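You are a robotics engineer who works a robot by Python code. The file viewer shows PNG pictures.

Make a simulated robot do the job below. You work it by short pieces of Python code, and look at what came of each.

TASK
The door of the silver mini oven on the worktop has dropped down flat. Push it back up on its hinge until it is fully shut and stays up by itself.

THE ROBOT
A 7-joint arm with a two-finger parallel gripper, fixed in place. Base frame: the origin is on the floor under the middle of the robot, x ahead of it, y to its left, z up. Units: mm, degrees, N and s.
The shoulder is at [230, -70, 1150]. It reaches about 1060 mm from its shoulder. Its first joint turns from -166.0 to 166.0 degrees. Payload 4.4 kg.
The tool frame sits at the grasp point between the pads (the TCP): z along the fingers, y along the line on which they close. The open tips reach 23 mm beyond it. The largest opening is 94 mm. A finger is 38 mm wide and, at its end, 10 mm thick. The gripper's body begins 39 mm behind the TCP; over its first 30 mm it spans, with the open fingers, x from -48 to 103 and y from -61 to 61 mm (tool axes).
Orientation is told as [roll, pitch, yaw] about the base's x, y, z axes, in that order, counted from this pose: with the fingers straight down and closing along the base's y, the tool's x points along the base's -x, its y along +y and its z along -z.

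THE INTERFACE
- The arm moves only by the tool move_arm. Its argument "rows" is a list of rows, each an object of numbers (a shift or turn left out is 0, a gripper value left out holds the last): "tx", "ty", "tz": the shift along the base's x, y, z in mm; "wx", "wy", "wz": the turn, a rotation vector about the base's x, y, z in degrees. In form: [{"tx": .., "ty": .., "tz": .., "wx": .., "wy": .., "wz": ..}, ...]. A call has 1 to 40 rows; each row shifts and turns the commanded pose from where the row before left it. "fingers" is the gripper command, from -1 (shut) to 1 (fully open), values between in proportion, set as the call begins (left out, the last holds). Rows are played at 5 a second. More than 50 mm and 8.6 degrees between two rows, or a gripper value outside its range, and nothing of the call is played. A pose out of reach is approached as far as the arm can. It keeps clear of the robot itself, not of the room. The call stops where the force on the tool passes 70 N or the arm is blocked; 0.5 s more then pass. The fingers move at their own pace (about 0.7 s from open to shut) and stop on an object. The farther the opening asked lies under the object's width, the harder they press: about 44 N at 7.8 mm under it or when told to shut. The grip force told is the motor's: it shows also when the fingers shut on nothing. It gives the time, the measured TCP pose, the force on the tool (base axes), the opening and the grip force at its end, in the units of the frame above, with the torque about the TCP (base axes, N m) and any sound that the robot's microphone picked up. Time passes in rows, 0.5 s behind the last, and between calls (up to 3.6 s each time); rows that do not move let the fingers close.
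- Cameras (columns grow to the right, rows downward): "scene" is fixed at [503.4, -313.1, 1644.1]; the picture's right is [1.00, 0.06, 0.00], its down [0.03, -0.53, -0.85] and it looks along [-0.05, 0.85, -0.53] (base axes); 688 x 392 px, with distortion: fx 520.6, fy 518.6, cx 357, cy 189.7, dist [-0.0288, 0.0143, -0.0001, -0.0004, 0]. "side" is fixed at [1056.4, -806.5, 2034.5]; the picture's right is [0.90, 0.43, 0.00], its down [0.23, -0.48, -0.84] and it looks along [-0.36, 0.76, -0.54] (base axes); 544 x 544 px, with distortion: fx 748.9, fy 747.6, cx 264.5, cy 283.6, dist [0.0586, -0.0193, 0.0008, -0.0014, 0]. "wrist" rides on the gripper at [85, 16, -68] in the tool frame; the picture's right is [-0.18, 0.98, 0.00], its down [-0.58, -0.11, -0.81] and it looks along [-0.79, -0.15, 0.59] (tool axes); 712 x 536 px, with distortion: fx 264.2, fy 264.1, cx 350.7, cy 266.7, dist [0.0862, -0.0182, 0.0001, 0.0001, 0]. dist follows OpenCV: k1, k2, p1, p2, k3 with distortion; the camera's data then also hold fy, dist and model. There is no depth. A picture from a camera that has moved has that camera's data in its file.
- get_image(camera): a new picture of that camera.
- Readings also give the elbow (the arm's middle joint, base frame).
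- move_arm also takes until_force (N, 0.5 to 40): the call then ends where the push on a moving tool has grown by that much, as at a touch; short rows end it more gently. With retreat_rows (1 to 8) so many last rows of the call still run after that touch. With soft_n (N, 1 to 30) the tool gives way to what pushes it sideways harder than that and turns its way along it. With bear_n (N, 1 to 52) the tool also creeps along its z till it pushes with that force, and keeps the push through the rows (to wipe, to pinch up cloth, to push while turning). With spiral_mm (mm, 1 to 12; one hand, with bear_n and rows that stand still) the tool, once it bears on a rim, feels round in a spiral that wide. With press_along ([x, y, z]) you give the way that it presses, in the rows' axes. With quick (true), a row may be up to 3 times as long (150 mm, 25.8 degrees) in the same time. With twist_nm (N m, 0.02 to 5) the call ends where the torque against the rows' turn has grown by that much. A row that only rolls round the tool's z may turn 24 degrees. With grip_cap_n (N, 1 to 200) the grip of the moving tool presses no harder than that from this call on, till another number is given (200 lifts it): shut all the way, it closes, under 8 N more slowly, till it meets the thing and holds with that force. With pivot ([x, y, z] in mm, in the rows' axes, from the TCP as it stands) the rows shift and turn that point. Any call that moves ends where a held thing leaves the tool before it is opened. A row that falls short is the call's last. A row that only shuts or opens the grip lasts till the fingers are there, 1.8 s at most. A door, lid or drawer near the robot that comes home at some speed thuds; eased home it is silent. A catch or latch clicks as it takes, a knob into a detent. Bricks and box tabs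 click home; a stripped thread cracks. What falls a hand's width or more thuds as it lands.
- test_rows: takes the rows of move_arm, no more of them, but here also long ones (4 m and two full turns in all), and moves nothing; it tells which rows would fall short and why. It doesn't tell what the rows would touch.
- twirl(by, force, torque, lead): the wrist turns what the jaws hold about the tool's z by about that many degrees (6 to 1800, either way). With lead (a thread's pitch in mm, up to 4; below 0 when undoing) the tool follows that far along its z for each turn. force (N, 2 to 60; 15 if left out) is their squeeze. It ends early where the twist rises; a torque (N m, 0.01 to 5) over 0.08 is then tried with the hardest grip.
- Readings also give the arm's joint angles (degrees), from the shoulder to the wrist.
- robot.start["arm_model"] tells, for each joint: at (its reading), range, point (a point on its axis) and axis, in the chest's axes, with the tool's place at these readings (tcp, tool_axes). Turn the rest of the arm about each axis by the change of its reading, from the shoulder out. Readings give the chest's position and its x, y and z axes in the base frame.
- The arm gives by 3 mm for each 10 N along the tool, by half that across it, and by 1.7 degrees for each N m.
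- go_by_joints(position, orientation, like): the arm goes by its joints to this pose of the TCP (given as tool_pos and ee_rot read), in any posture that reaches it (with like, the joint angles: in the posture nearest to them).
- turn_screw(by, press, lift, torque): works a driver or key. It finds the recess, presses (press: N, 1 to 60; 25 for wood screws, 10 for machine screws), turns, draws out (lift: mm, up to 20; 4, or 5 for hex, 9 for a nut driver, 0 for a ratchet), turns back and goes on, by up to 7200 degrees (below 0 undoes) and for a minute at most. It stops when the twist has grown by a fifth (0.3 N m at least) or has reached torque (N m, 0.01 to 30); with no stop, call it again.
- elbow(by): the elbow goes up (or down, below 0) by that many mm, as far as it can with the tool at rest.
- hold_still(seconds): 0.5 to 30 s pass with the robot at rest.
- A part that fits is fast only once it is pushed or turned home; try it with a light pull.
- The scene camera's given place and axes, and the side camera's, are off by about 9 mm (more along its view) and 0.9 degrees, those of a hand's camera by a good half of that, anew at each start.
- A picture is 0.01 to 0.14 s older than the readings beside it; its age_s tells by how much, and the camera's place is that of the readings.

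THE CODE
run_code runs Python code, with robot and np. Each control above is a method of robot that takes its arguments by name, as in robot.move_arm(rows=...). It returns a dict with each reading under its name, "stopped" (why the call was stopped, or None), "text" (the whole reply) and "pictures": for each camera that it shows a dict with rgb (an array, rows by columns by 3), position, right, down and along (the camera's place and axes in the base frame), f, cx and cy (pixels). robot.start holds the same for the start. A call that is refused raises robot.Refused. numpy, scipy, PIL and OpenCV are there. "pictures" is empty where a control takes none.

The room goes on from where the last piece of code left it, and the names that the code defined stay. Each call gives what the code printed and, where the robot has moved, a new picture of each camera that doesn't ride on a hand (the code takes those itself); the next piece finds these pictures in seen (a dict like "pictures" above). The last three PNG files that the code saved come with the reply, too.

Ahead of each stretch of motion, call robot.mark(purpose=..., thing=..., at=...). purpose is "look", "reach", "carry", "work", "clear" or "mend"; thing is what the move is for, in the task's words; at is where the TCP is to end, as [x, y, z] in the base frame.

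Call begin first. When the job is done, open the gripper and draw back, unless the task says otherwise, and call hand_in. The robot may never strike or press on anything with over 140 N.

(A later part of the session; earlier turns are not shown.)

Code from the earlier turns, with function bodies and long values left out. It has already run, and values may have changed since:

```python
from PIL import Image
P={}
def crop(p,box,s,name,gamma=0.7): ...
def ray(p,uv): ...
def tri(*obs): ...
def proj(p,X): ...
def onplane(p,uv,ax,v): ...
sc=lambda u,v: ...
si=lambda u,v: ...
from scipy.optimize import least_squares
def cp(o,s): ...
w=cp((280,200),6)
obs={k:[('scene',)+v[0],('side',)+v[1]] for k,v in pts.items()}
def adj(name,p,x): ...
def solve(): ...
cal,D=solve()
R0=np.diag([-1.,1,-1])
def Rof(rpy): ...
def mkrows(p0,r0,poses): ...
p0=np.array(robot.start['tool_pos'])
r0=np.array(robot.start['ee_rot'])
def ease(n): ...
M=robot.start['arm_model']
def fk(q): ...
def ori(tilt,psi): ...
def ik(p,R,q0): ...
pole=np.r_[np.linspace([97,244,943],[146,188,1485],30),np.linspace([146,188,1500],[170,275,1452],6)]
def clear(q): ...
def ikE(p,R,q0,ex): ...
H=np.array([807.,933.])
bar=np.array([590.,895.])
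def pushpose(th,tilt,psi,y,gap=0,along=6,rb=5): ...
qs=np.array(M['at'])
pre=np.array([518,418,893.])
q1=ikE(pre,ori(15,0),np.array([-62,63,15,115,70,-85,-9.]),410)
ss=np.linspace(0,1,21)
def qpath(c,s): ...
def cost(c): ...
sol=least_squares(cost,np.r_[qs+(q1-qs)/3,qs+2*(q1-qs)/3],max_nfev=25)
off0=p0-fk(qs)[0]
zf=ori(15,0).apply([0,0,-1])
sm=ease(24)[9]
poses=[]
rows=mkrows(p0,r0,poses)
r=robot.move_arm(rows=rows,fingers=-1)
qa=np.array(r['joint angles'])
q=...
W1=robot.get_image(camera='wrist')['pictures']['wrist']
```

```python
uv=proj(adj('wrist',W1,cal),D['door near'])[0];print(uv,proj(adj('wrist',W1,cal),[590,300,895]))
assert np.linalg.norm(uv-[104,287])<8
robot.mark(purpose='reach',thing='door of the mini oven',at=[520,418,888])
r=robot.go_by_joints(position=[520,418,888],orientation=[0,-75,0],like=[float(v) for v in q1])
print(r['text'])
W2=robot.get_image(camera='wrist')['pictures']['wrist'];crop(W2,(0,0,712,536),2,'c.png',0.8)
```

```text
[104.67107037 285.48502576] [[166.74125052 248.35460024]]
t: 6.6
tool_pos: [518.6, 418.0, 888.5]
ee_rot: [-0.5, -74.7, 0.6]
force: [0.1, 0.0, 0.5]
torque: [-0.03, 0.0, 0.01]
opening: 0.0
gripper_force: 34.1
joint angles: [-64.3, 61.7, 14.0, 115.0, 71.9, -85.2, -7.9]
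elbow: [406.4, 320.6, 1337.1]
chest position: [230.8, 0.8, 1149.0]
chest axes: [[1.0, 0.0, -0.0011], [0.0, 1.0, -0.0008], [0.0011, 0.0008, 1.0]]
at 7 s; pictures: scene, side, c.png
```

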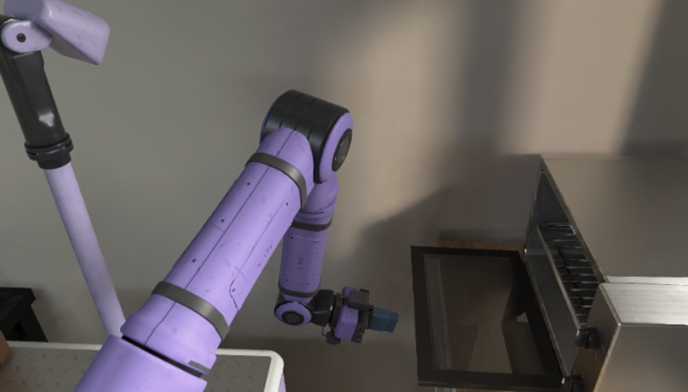

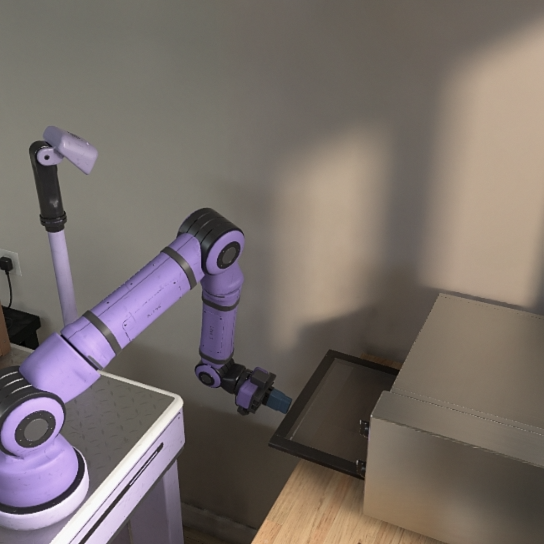

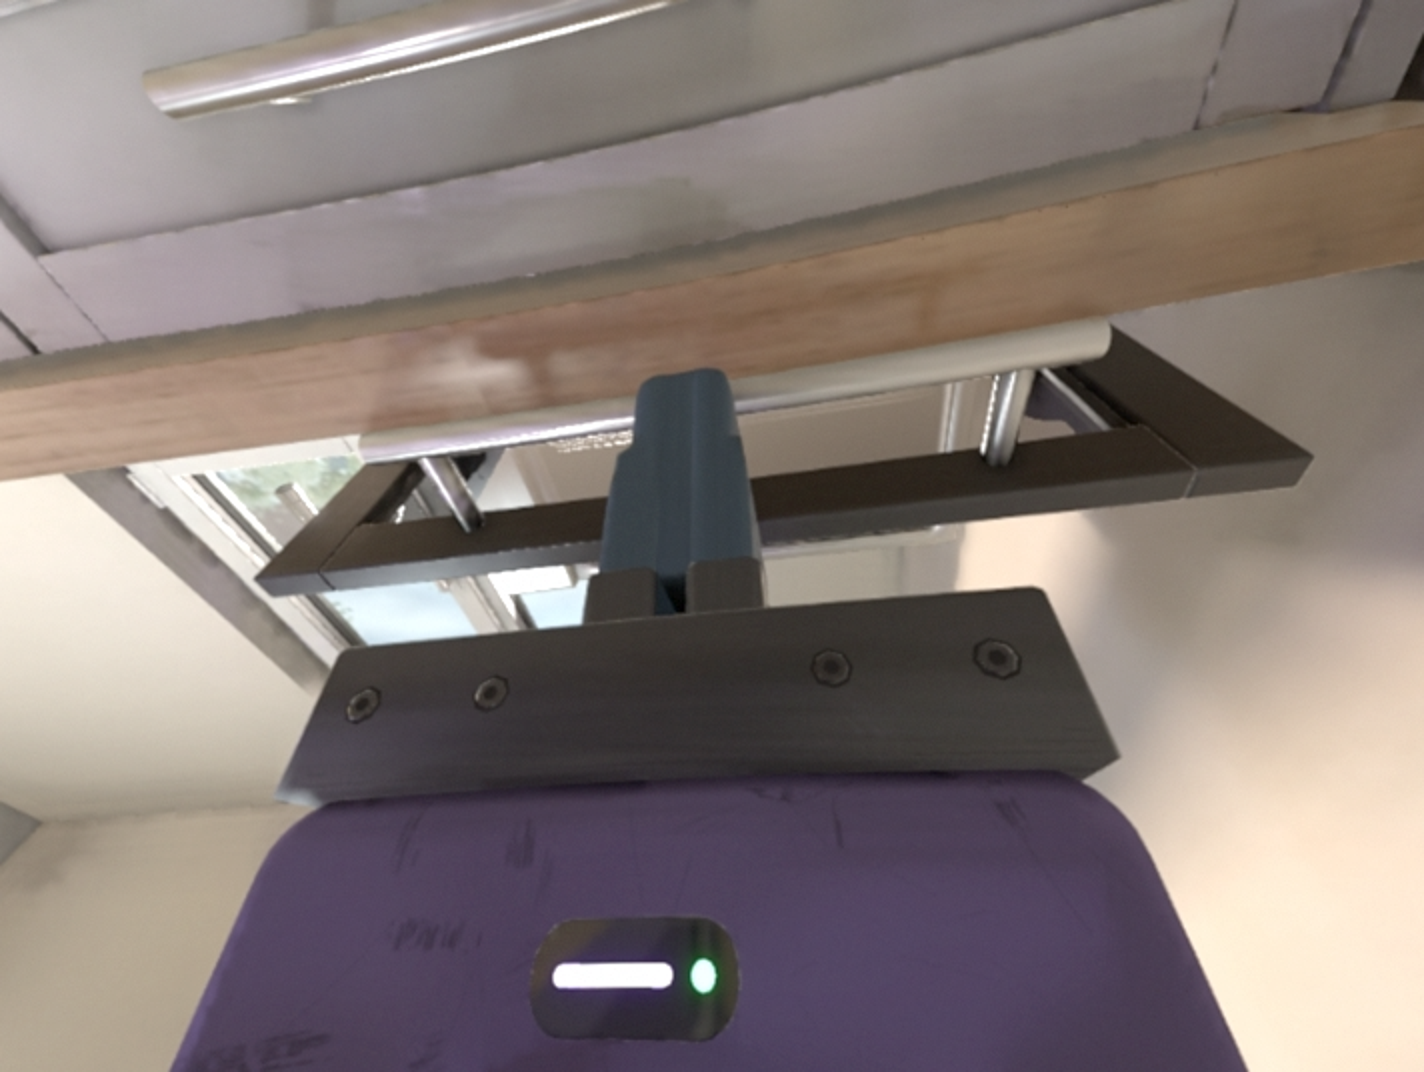

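```python
w2=cp((0,0),2)
obs['door far'].append(('wrist',W2,w2(1297,485)))
obs['door near']+= [('wrist',W2,w2(272,596)),('wrist',W1,(104.3,287.5))]
obs['bar near']=[('wrist',P['wrist'],w(280,217)),('wrist',W1,(165,248.5)),('wrist',W2,w2(361,449))]
obs['bar far']=[('wrist',P['wrist'],w(762,153)),('wrist',W2,w2(1106,337))]
obs['drawer handle']=[('wrist',P['wrist'],w(255,155)),('wrist',W1,(157,236)),('wrist',W2,w2(157,96))]
cal,D=solve()
S=adj('scene',P['scene'],cal);Si=adj('side',P['side'],cal);Wc=adj('wrist',W2,cal)
print('door underside',onplane(Wc,w2(1313,456),0,D['door far'][0]),onplane(Wc,w2(254,579),0,D['door near'][0]))
zu=onplane(Wc,w2(1313,456),0,D['door far'][0])[2]
print('posts',onplane(Wc,w2(996,459),2,zu),onplane(Wc,w2(474,526),2,zu))
print('worktop',onplane(Wc,w2(1250,292),0,639),onplane(Wc,w2(1250,160),0,639))
o,d1=ray(Wc,w2(900,347));o,d2=ray(Wc,w2(905,389));print('bar dia',np.arccos(d1[[0,2]]@d2[[0,2]]/np.linalg.norm(d1[[0,2]])/np.linalg.norm(d2[[0,2]]))*np.linalg.norm((D['bar far']-o)[[0,2]]))
print('hinge-side',onplane(S,sc(514,484)[1],1,D['door far'][1]),onplane(S,sc(680,1035)[1],1,D['door near'][1]),onplane(Si,si(470,822)[1],1,D['door near'][1]))
```

```text
cost 14.103190595022289 [[ 6.18 -3.5   0.15  0.11  0.04  0.89]
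 [-0.32 -2.63  1.36  0.68  0.04  0.48]
 [ 2.2   0.19 -4.89 -0.22 -0.43  0.18]]
door far [573.7 583.9 944.2] [1.3 2.2 1.4]
door near [572.9 232.4 943.9] [1.  2.  1.2]
top far [ 815.3  593.2 1166.1] [1.8 5.  2.9]
panel1 [ 803.6  222.4 1169.8] [1.6 3.5 2.9]
panel2 [ 804.4  155.  1166. ] [1.6 3.2 2.7]
worktop [638.7 643.8 912.7] [1.8 7.3 5.7]
knob1 [ 775.5  190.1 1114.2] [1.6 3.5 3.2]
knob2 [ 775.3  188.4 1016.4] [1.7 3.6 3.6]
win far [597.6 560.4 942.2] [1.7 5.4 4. ]
win near [597.6 261.2 942.1] [1.5 3.9 4. ]
bar near [588.2 293.3 894. ] [1.1 2.1 1.3]
bar far [588.5 530.3 895.3] [2.2 2.4 1.7]
drawer handle [640.4 259.5 795.5] [1.6 2.4 1.5]
door underside [573.7 583.4 934.3] [572.9 232.5 934.2]
posts [592.7 510.  934.3] [591.4 313.9 934.3]
worktop [639.  600.1 910.9] [639.  584.2 870.3]
bar dia 12.382952981805749
hinge-side [806.2 583.9 936.9] [797.7 232.4 937.7] [774.2 232.4 938. ]
at 7 s; pictures: none, as the robot has not moved
```

```python
H=np.array([808.5,931.5]);bar=np.array([589.5,894.5]);Y=414
pp=lambda th,gap=0:pushpose(th,15+0.6*th,0,Y,gap=gap,along=4,rb=6)
pc=np.array(r['tool_pos']);rc=r['ee_rot']
pe,Re=pp(0,5);c1=np.array([540,416,872.])
poses=[((1-s)**2*pc+2*s*(1-s)*c1+s*s*pe,Re) for s in (0.15,0.4,0.65,0.87,1)]
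print(robot.test_rows(rows=mkrows(pc,rc,poses+[pp(t) for t in range(3,93,3)]))['text'])
robot.mark(purpose='reach',thing='door of the mini oven',at=[float(v) for v in pe])
r=robot.move_arm(rows=mkrows(pc,rc,poses));print(r['text'])
assert r['stopped'] is None and np.linalg.norm(r['force'])<5
poses=[pp(t) for t in (0,1.5,3.5,6,9,12,15,18,21,24,27,30,33,35)]
robot.mark(purpose='work',thing='door of the mini oven',at=[float(v) for v in poses[-1][0]])
r=robot.move_arm(rows=mkrows(r['tool_pos'],r['ee_rot'],poses));print(r['text'],poses[-1][0])
W3=robot.get_image(camera='wrist')['pictures']['wrist'];crop(W3,(0,0,712,536),2,'c.png',0.8)
```

```text
every row is in reach
t: 8.1
tool_pos: [579.5, 415.3, 865.1]
ee_rot: [-0.5, -75.2, 0.6]
force: [0.4, -0.1, 0.4]
torque: [0.03, -0.03, -0.01]
opening: 0.0
gripper_force: 33.7
joint angles: [-61.0, 64.4, 10.3, 111.1, 66.7, -81.8, -8.5]
elbow: [436.7, 315.6, 1311.2]
joints allow a turn about the tool's z of: [200.0, -170.0]
chest position: [230.9, 0.8, 1148.9]
chest axes: [[1.0, 0.0, -0.0011], [0.0, 1.0, -0.0008], [0.0011, 0.0008, 1.0]]
t: 11.1
tool_pos: [589.3, 414.4, 1010.4]
ee_rot: [0.3, -53.9, -0.5]
force: [-2.5, -0.9, 0.1]
torque: [0.0, -0.02, 0.01]
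opening: 0.0
gripper_force: 34.0
joint angles: [-50.7, 41.6, 19.2, 117.5, 79.8, -59.3, -30.0]
elbow: [433.4, 199.2, 1472.3]
joints allow a turn about the tool's z of: [220.0, -140.0]
chest position: [230.9, 0.5, 1149.0]
chest axes: [[1.0, 0.0001, -0.0011], [-0.0001, 1.0, -0.0005], [0.0011, 0.0005, 1.0]] [ 589.95267487  414.         1008.93033007]
at 11 s; pictures: scene, side, c.png
```

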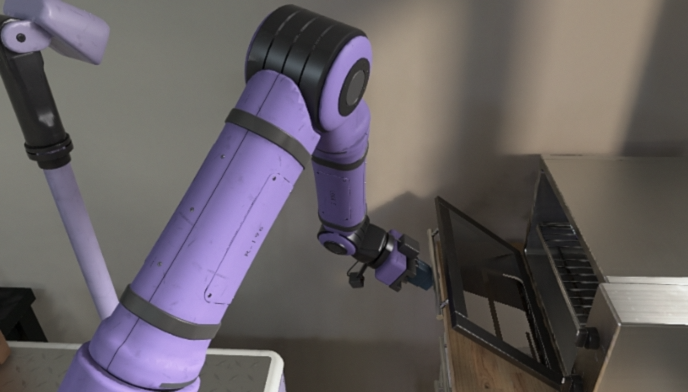

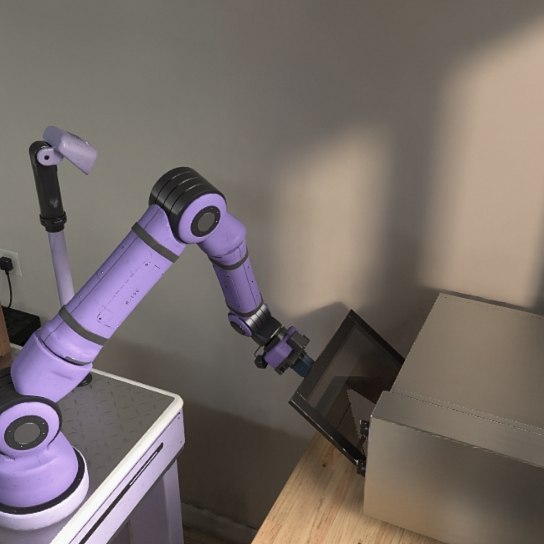

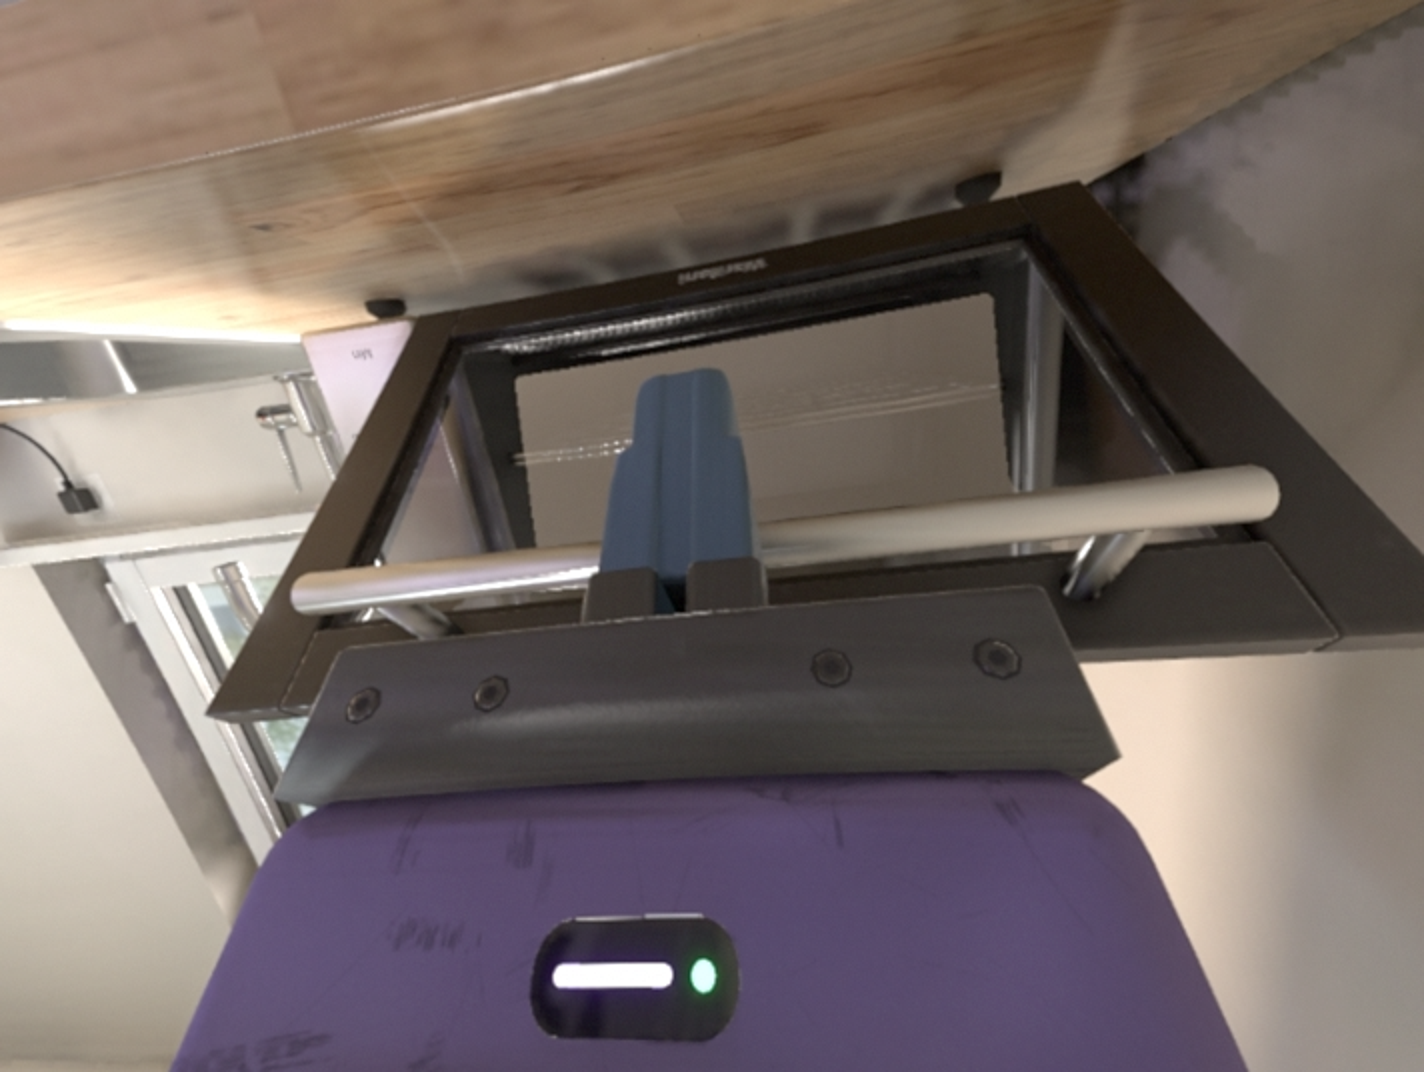

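```python
Wc=adj('wrist',W3,cal)
bm=(onplane(Wc,w2(1268,492),1,530.3)+onplane(Wc,w2(298,595),1,293.3))/2
Rt=Rof(r['ee_rot']).as_matrix()@R0
bt=Rt.T@(bm-r['tool_pos']);print('bar',bm,'in tool',bt.round(1))
assert -8<bt[2]<14
poses=[pp(t) for t in [37]+list(range(40,80,3))+[81,82.5]]
robot.mark(purpose='work',thing='door of the mini oven',at=[float(v) for v in pp(89)[0]])
r=robot.move_arm(rows=mkrows(r['tool_pos'],r['ee_rot'],poses));print(r['text'],poses[-1][0])
if r['stopped'] is None and np.linalg.norm(r['force'])<8:
    poses=[pp(t) for t in np.arange(83.3,92.2,0.8)]
    r=robot.move_arm(rows=mkrows(r['tool_pos'],r['ee_rot'],poses),until_force=7);print(r['text'],poses[-1][0])
W4=robot.get_image(camera='wrist')['pictures']['wrist'];crop(W4,(0,0,712,536),2,'c.png',0.8)
```

```text
bar [ 606.55  411.8  1026.2 ] in tool [-22.9  -2.5   4.6]
t: 14.9
tool_pos: [719.3, 413.4, 1135.1]
ee_rot: [0.1, -25.7, 0.1]
force: [-0.3, -0.6, 0.5]
torque: [0.01, 0.01, -0.03]
opening: 0.0
gripper_force: 34.0
joint angles: [-25.8, 36.5, 33.9, 96.3, 123.9, -49.3, -91.3]
elbow: [494.6, 84.7, 1504.2]
joints allow a turn about the tool's z of: [290.0, -90.0]
chest position: [232.7, 0.9, 1150.1]
chest axes: [[1.0, 0.0, -0.0013], [0.0, 1.0, -0.0005], [0.0013, 0.0005, 1.0]]
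heard: click [ 718.94462754  414.         1136.64451925]
t: 17.2
tool_pos: [738.2, 412.2, 1142.7]
ee_rot: [-0.3, -21.9, 0.0]
force: [-2.2, 1.6, 0.8]
torque: [-0.03, -0.04, 0.03]
opening: 0.0
gripper_force: 33.9
joint angles: [-23.2, 38.4, 36.4, 92.0, 128.4, -52.6, -97.7]
elbow: [513.3, 79.5, 1496.3]
joints allow a turn about the tool's z of: [290.0, -80.0]
chest position: [232.7, 1.0, 1150.1]
chest axes: [[1.0, 0.0, -0.0013], [0.0, 1.0, -0.0005], [0.0013, 0.0005, 1.0]]
stopped in row 9: the force on the tool changed by as much as was asked; the commanded pose now lies on the row's line, as far along as the tool got [ 754.66793739  414.         1147.02986421]
at 17 s; pictures: scene, side, c.png
```

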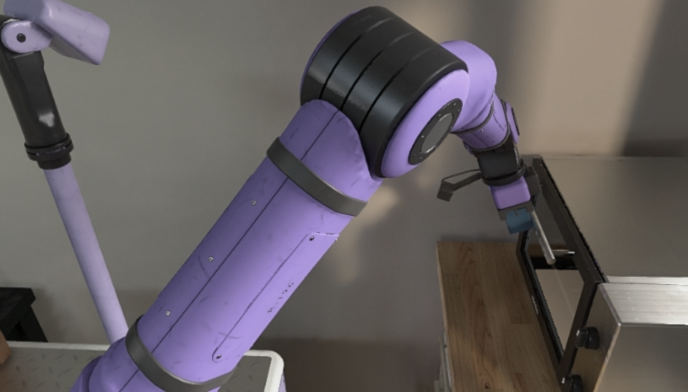

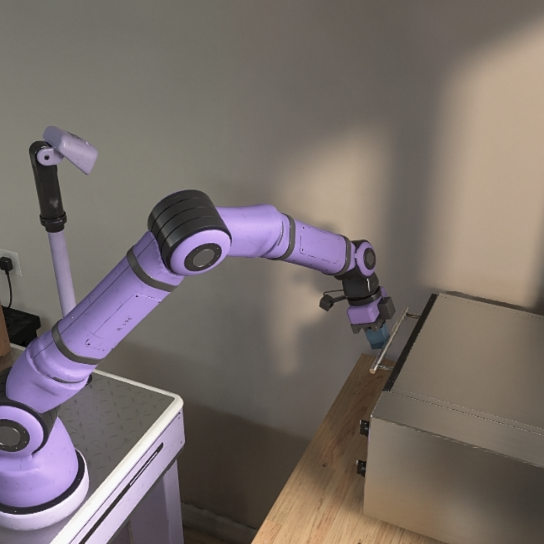

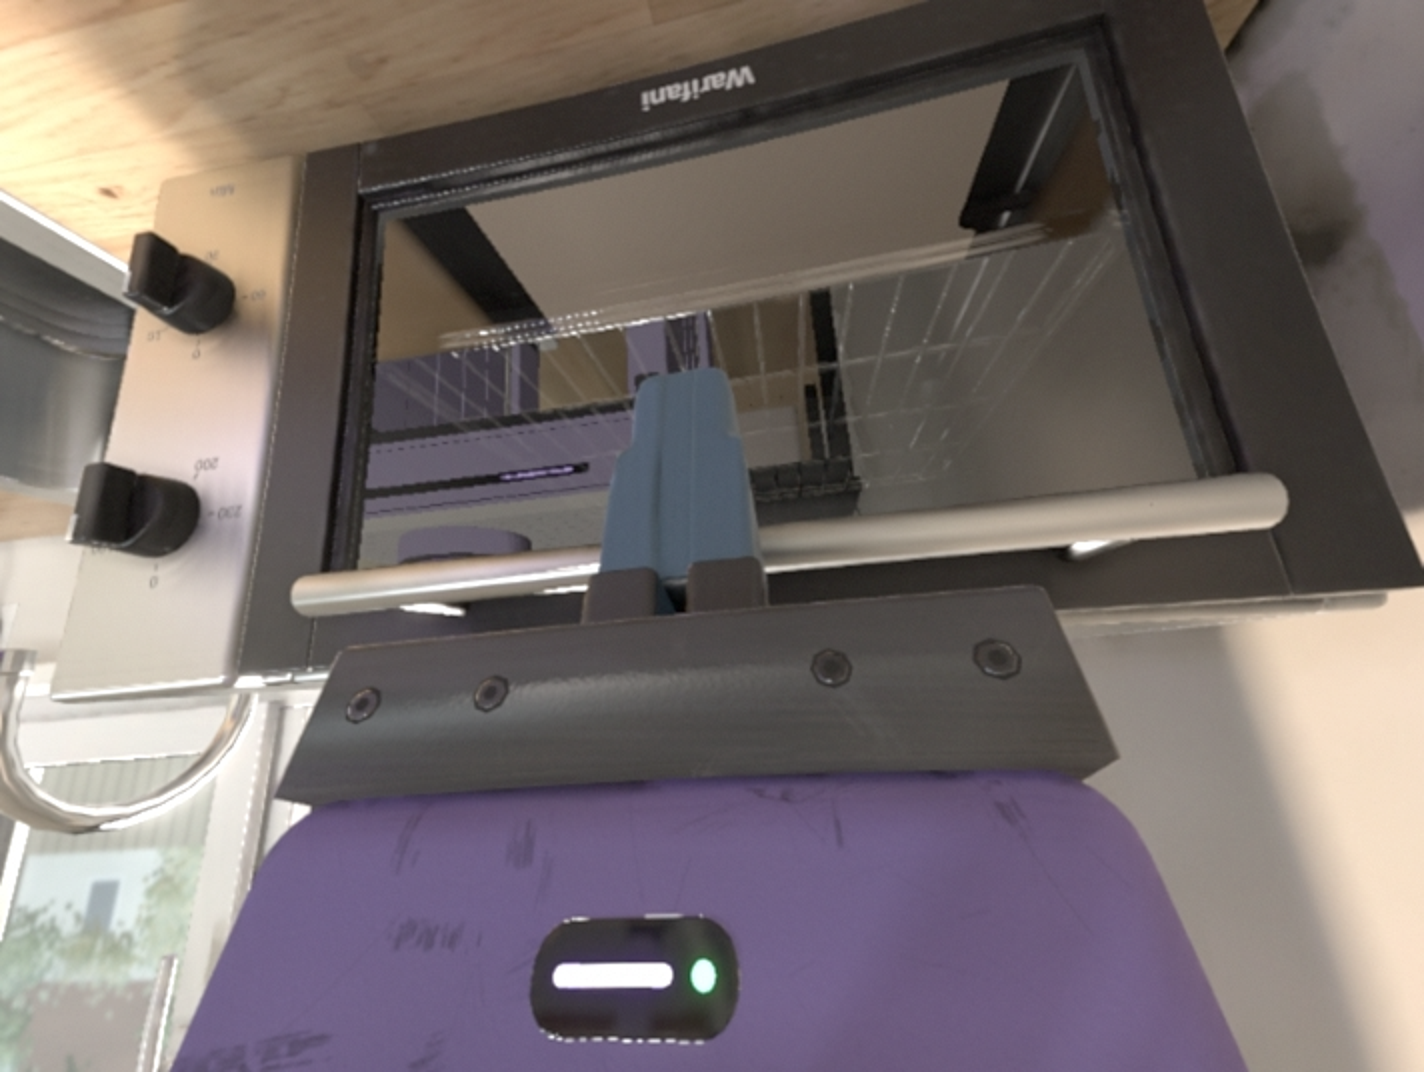

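```python
pc=np.array(r['tool_pos']);d=np.array([-130,0,40.])
robot.mark(purpose='clear',thing='door of the mini oven',at=[float(v) for v in pc+d])
r=robot.move_arm(rows=[dict(tx=float(d[0]*k),tz=float(d[2]*k)) for k in (.15,.25,.25,.22,.13)],fingers=1);print(r['text'])
F={c:robot.get_image(camera=c)['pictures'][c] for c in ('scene','side','wrist')}
crop(F['scene'],(390,130,688,392),4,'a.png');crop(F['side'],(244,270,544,544),4,'b.png');crop(F['wrist'],(0,0,712,536),2,'c.png',0.8)
```

```text
t: 18.5
tool_pos: [608.9, 412.3, 1183.5]
ee_rot: [-0.3, -21.8, 0.1]
force: [-0.5, 0.0, -0.2]
torque: [0.01, 0.0, 0.01]
opening: 93.9
gripper_force: 0.0
joint angles: [-25.8, 27.9, 41.3, 104.3, 131.5, -53.8, -88.3]
elbow: [437.2, 60.6, 1549.1]
joints allow a turn about the tool's z of: [280.0, -90.0]
chest position: [232.6, 0.8, 1150.1]
chest axes: [[1.0, -0.0001, -0.0012], [0.0001, 1.0, -0.0004], [0.0012, 0.0004, 1.0]]
at 19 s; pictures: scene, side, a.png, b.png, c.png
```

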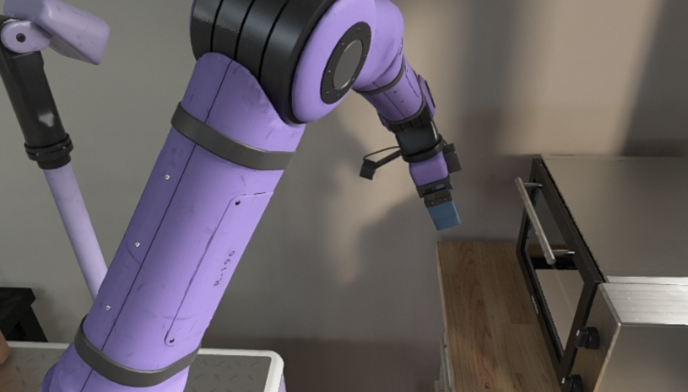

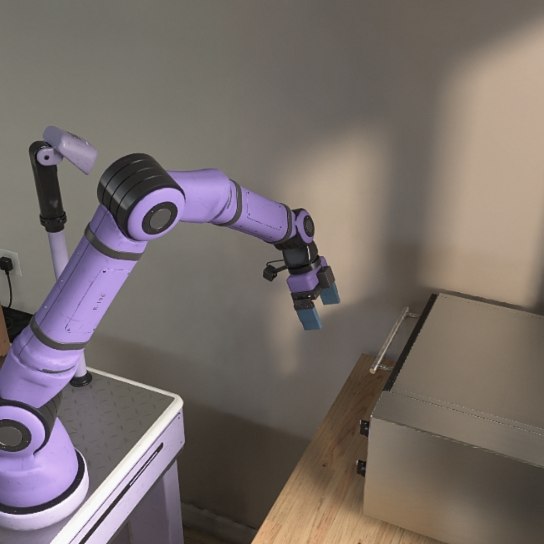

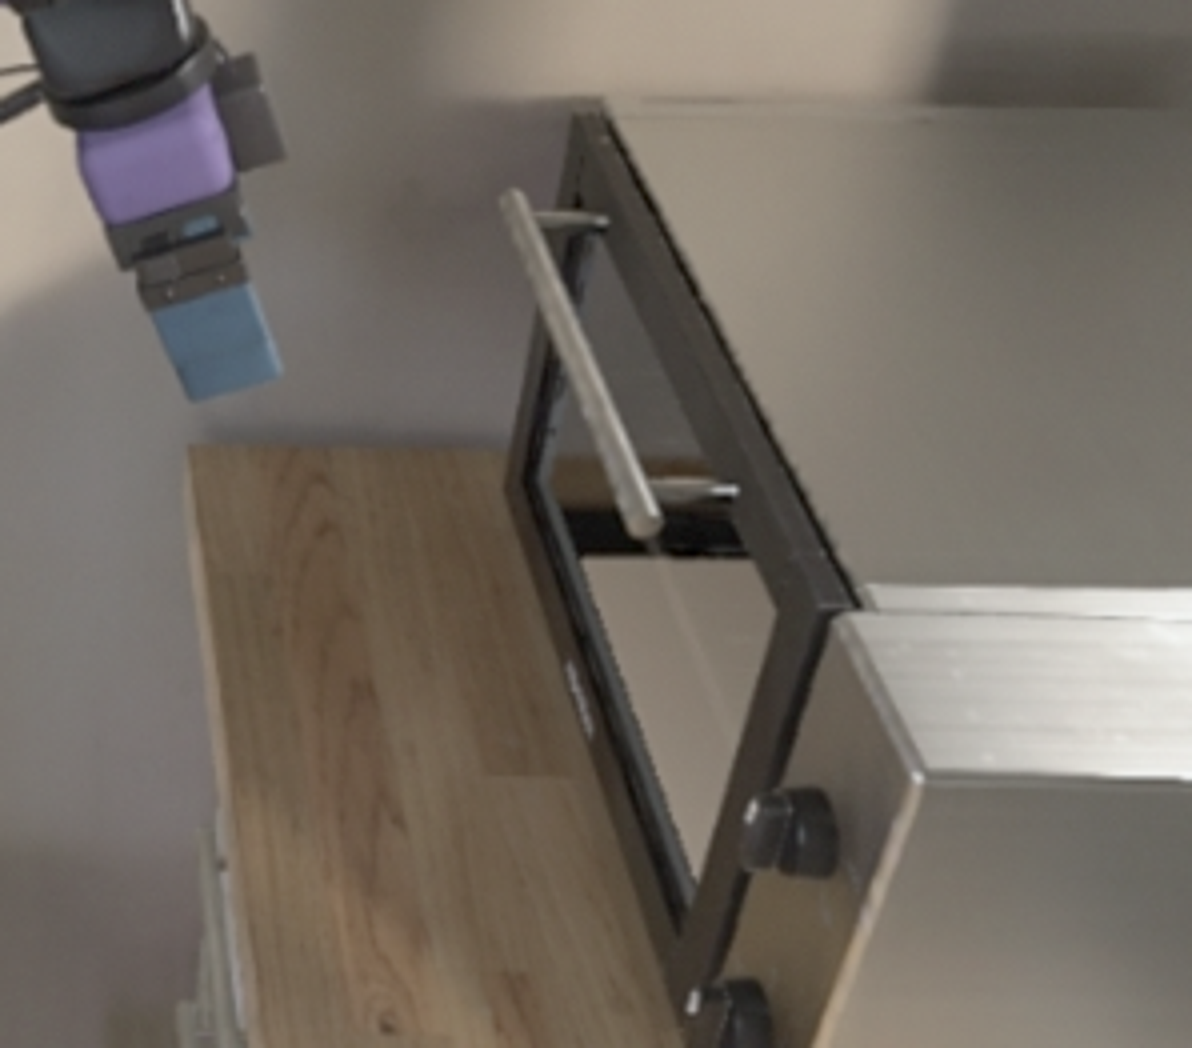

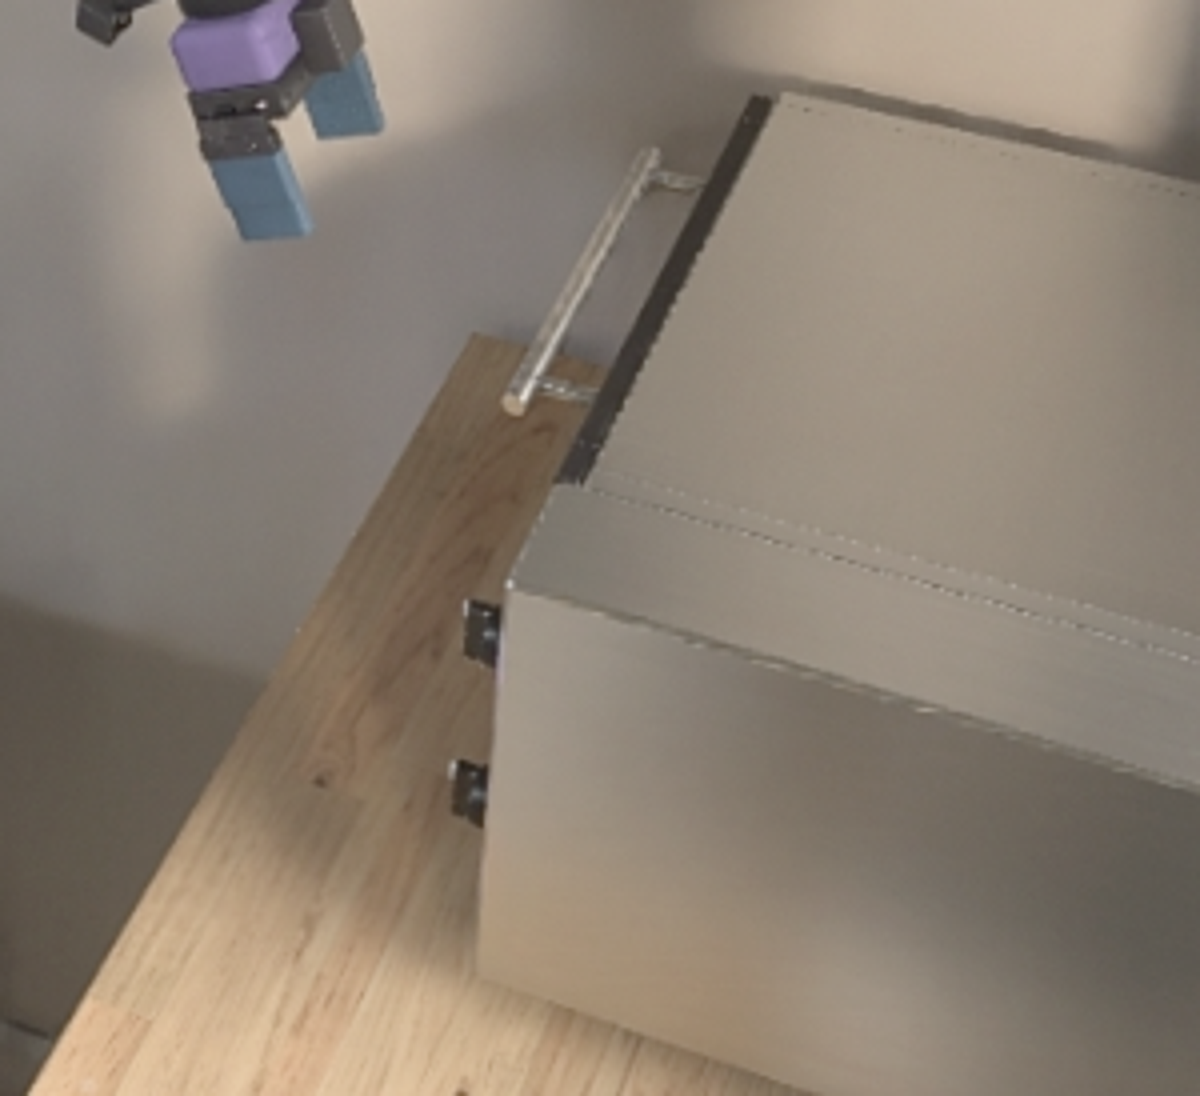

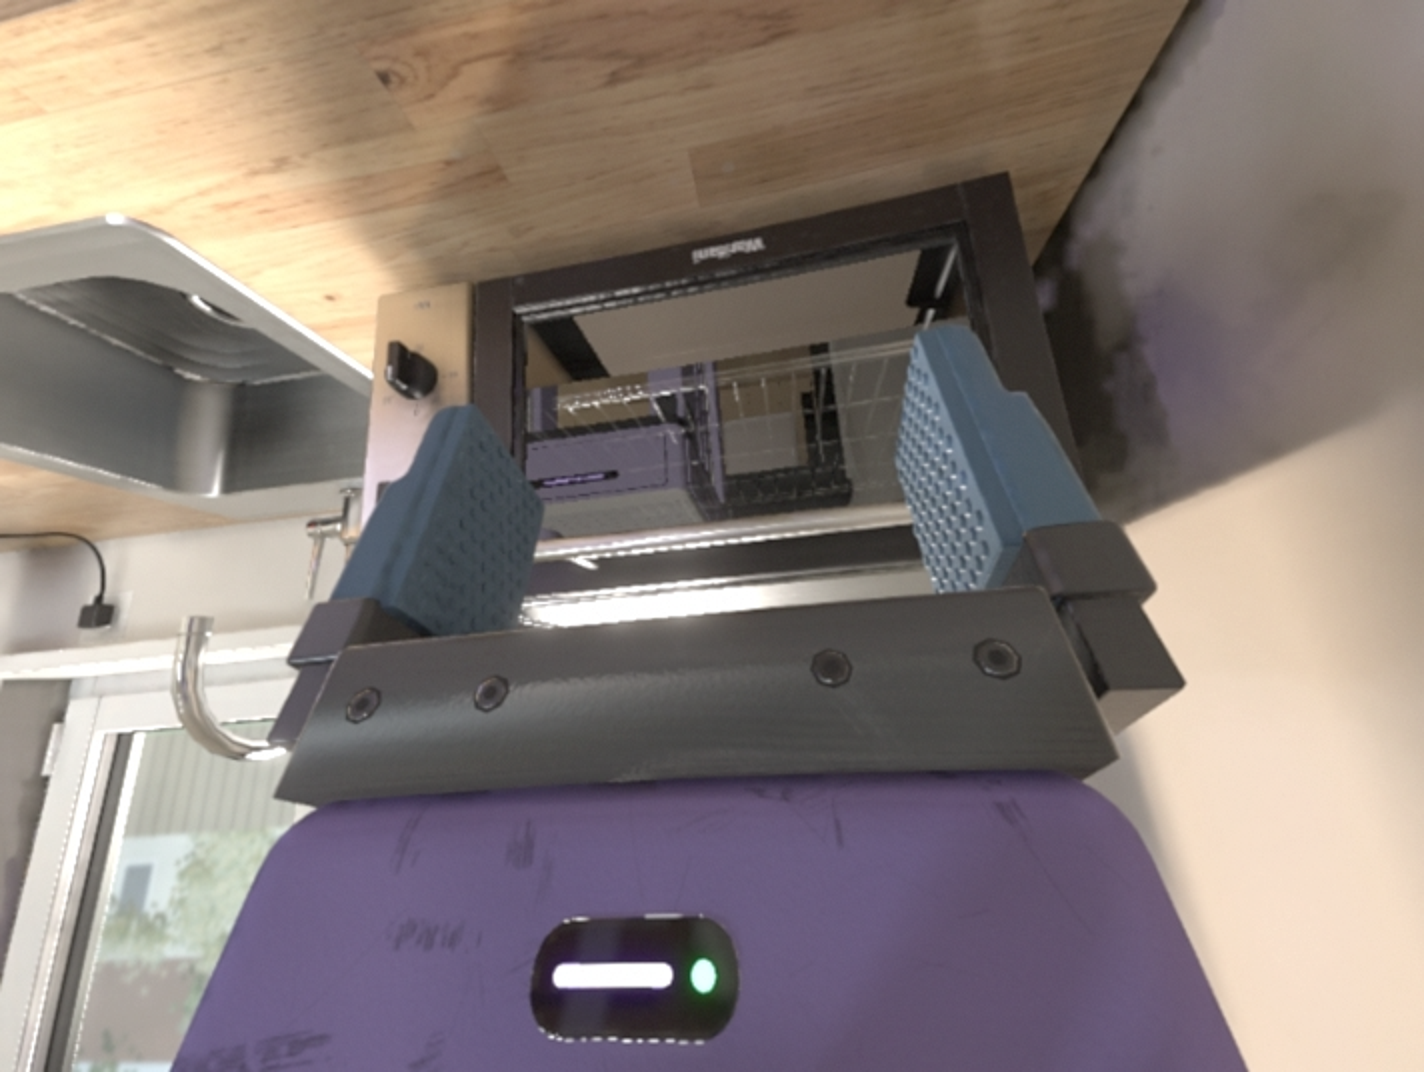

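Request:
hand_in()

```text
Handed in.
```

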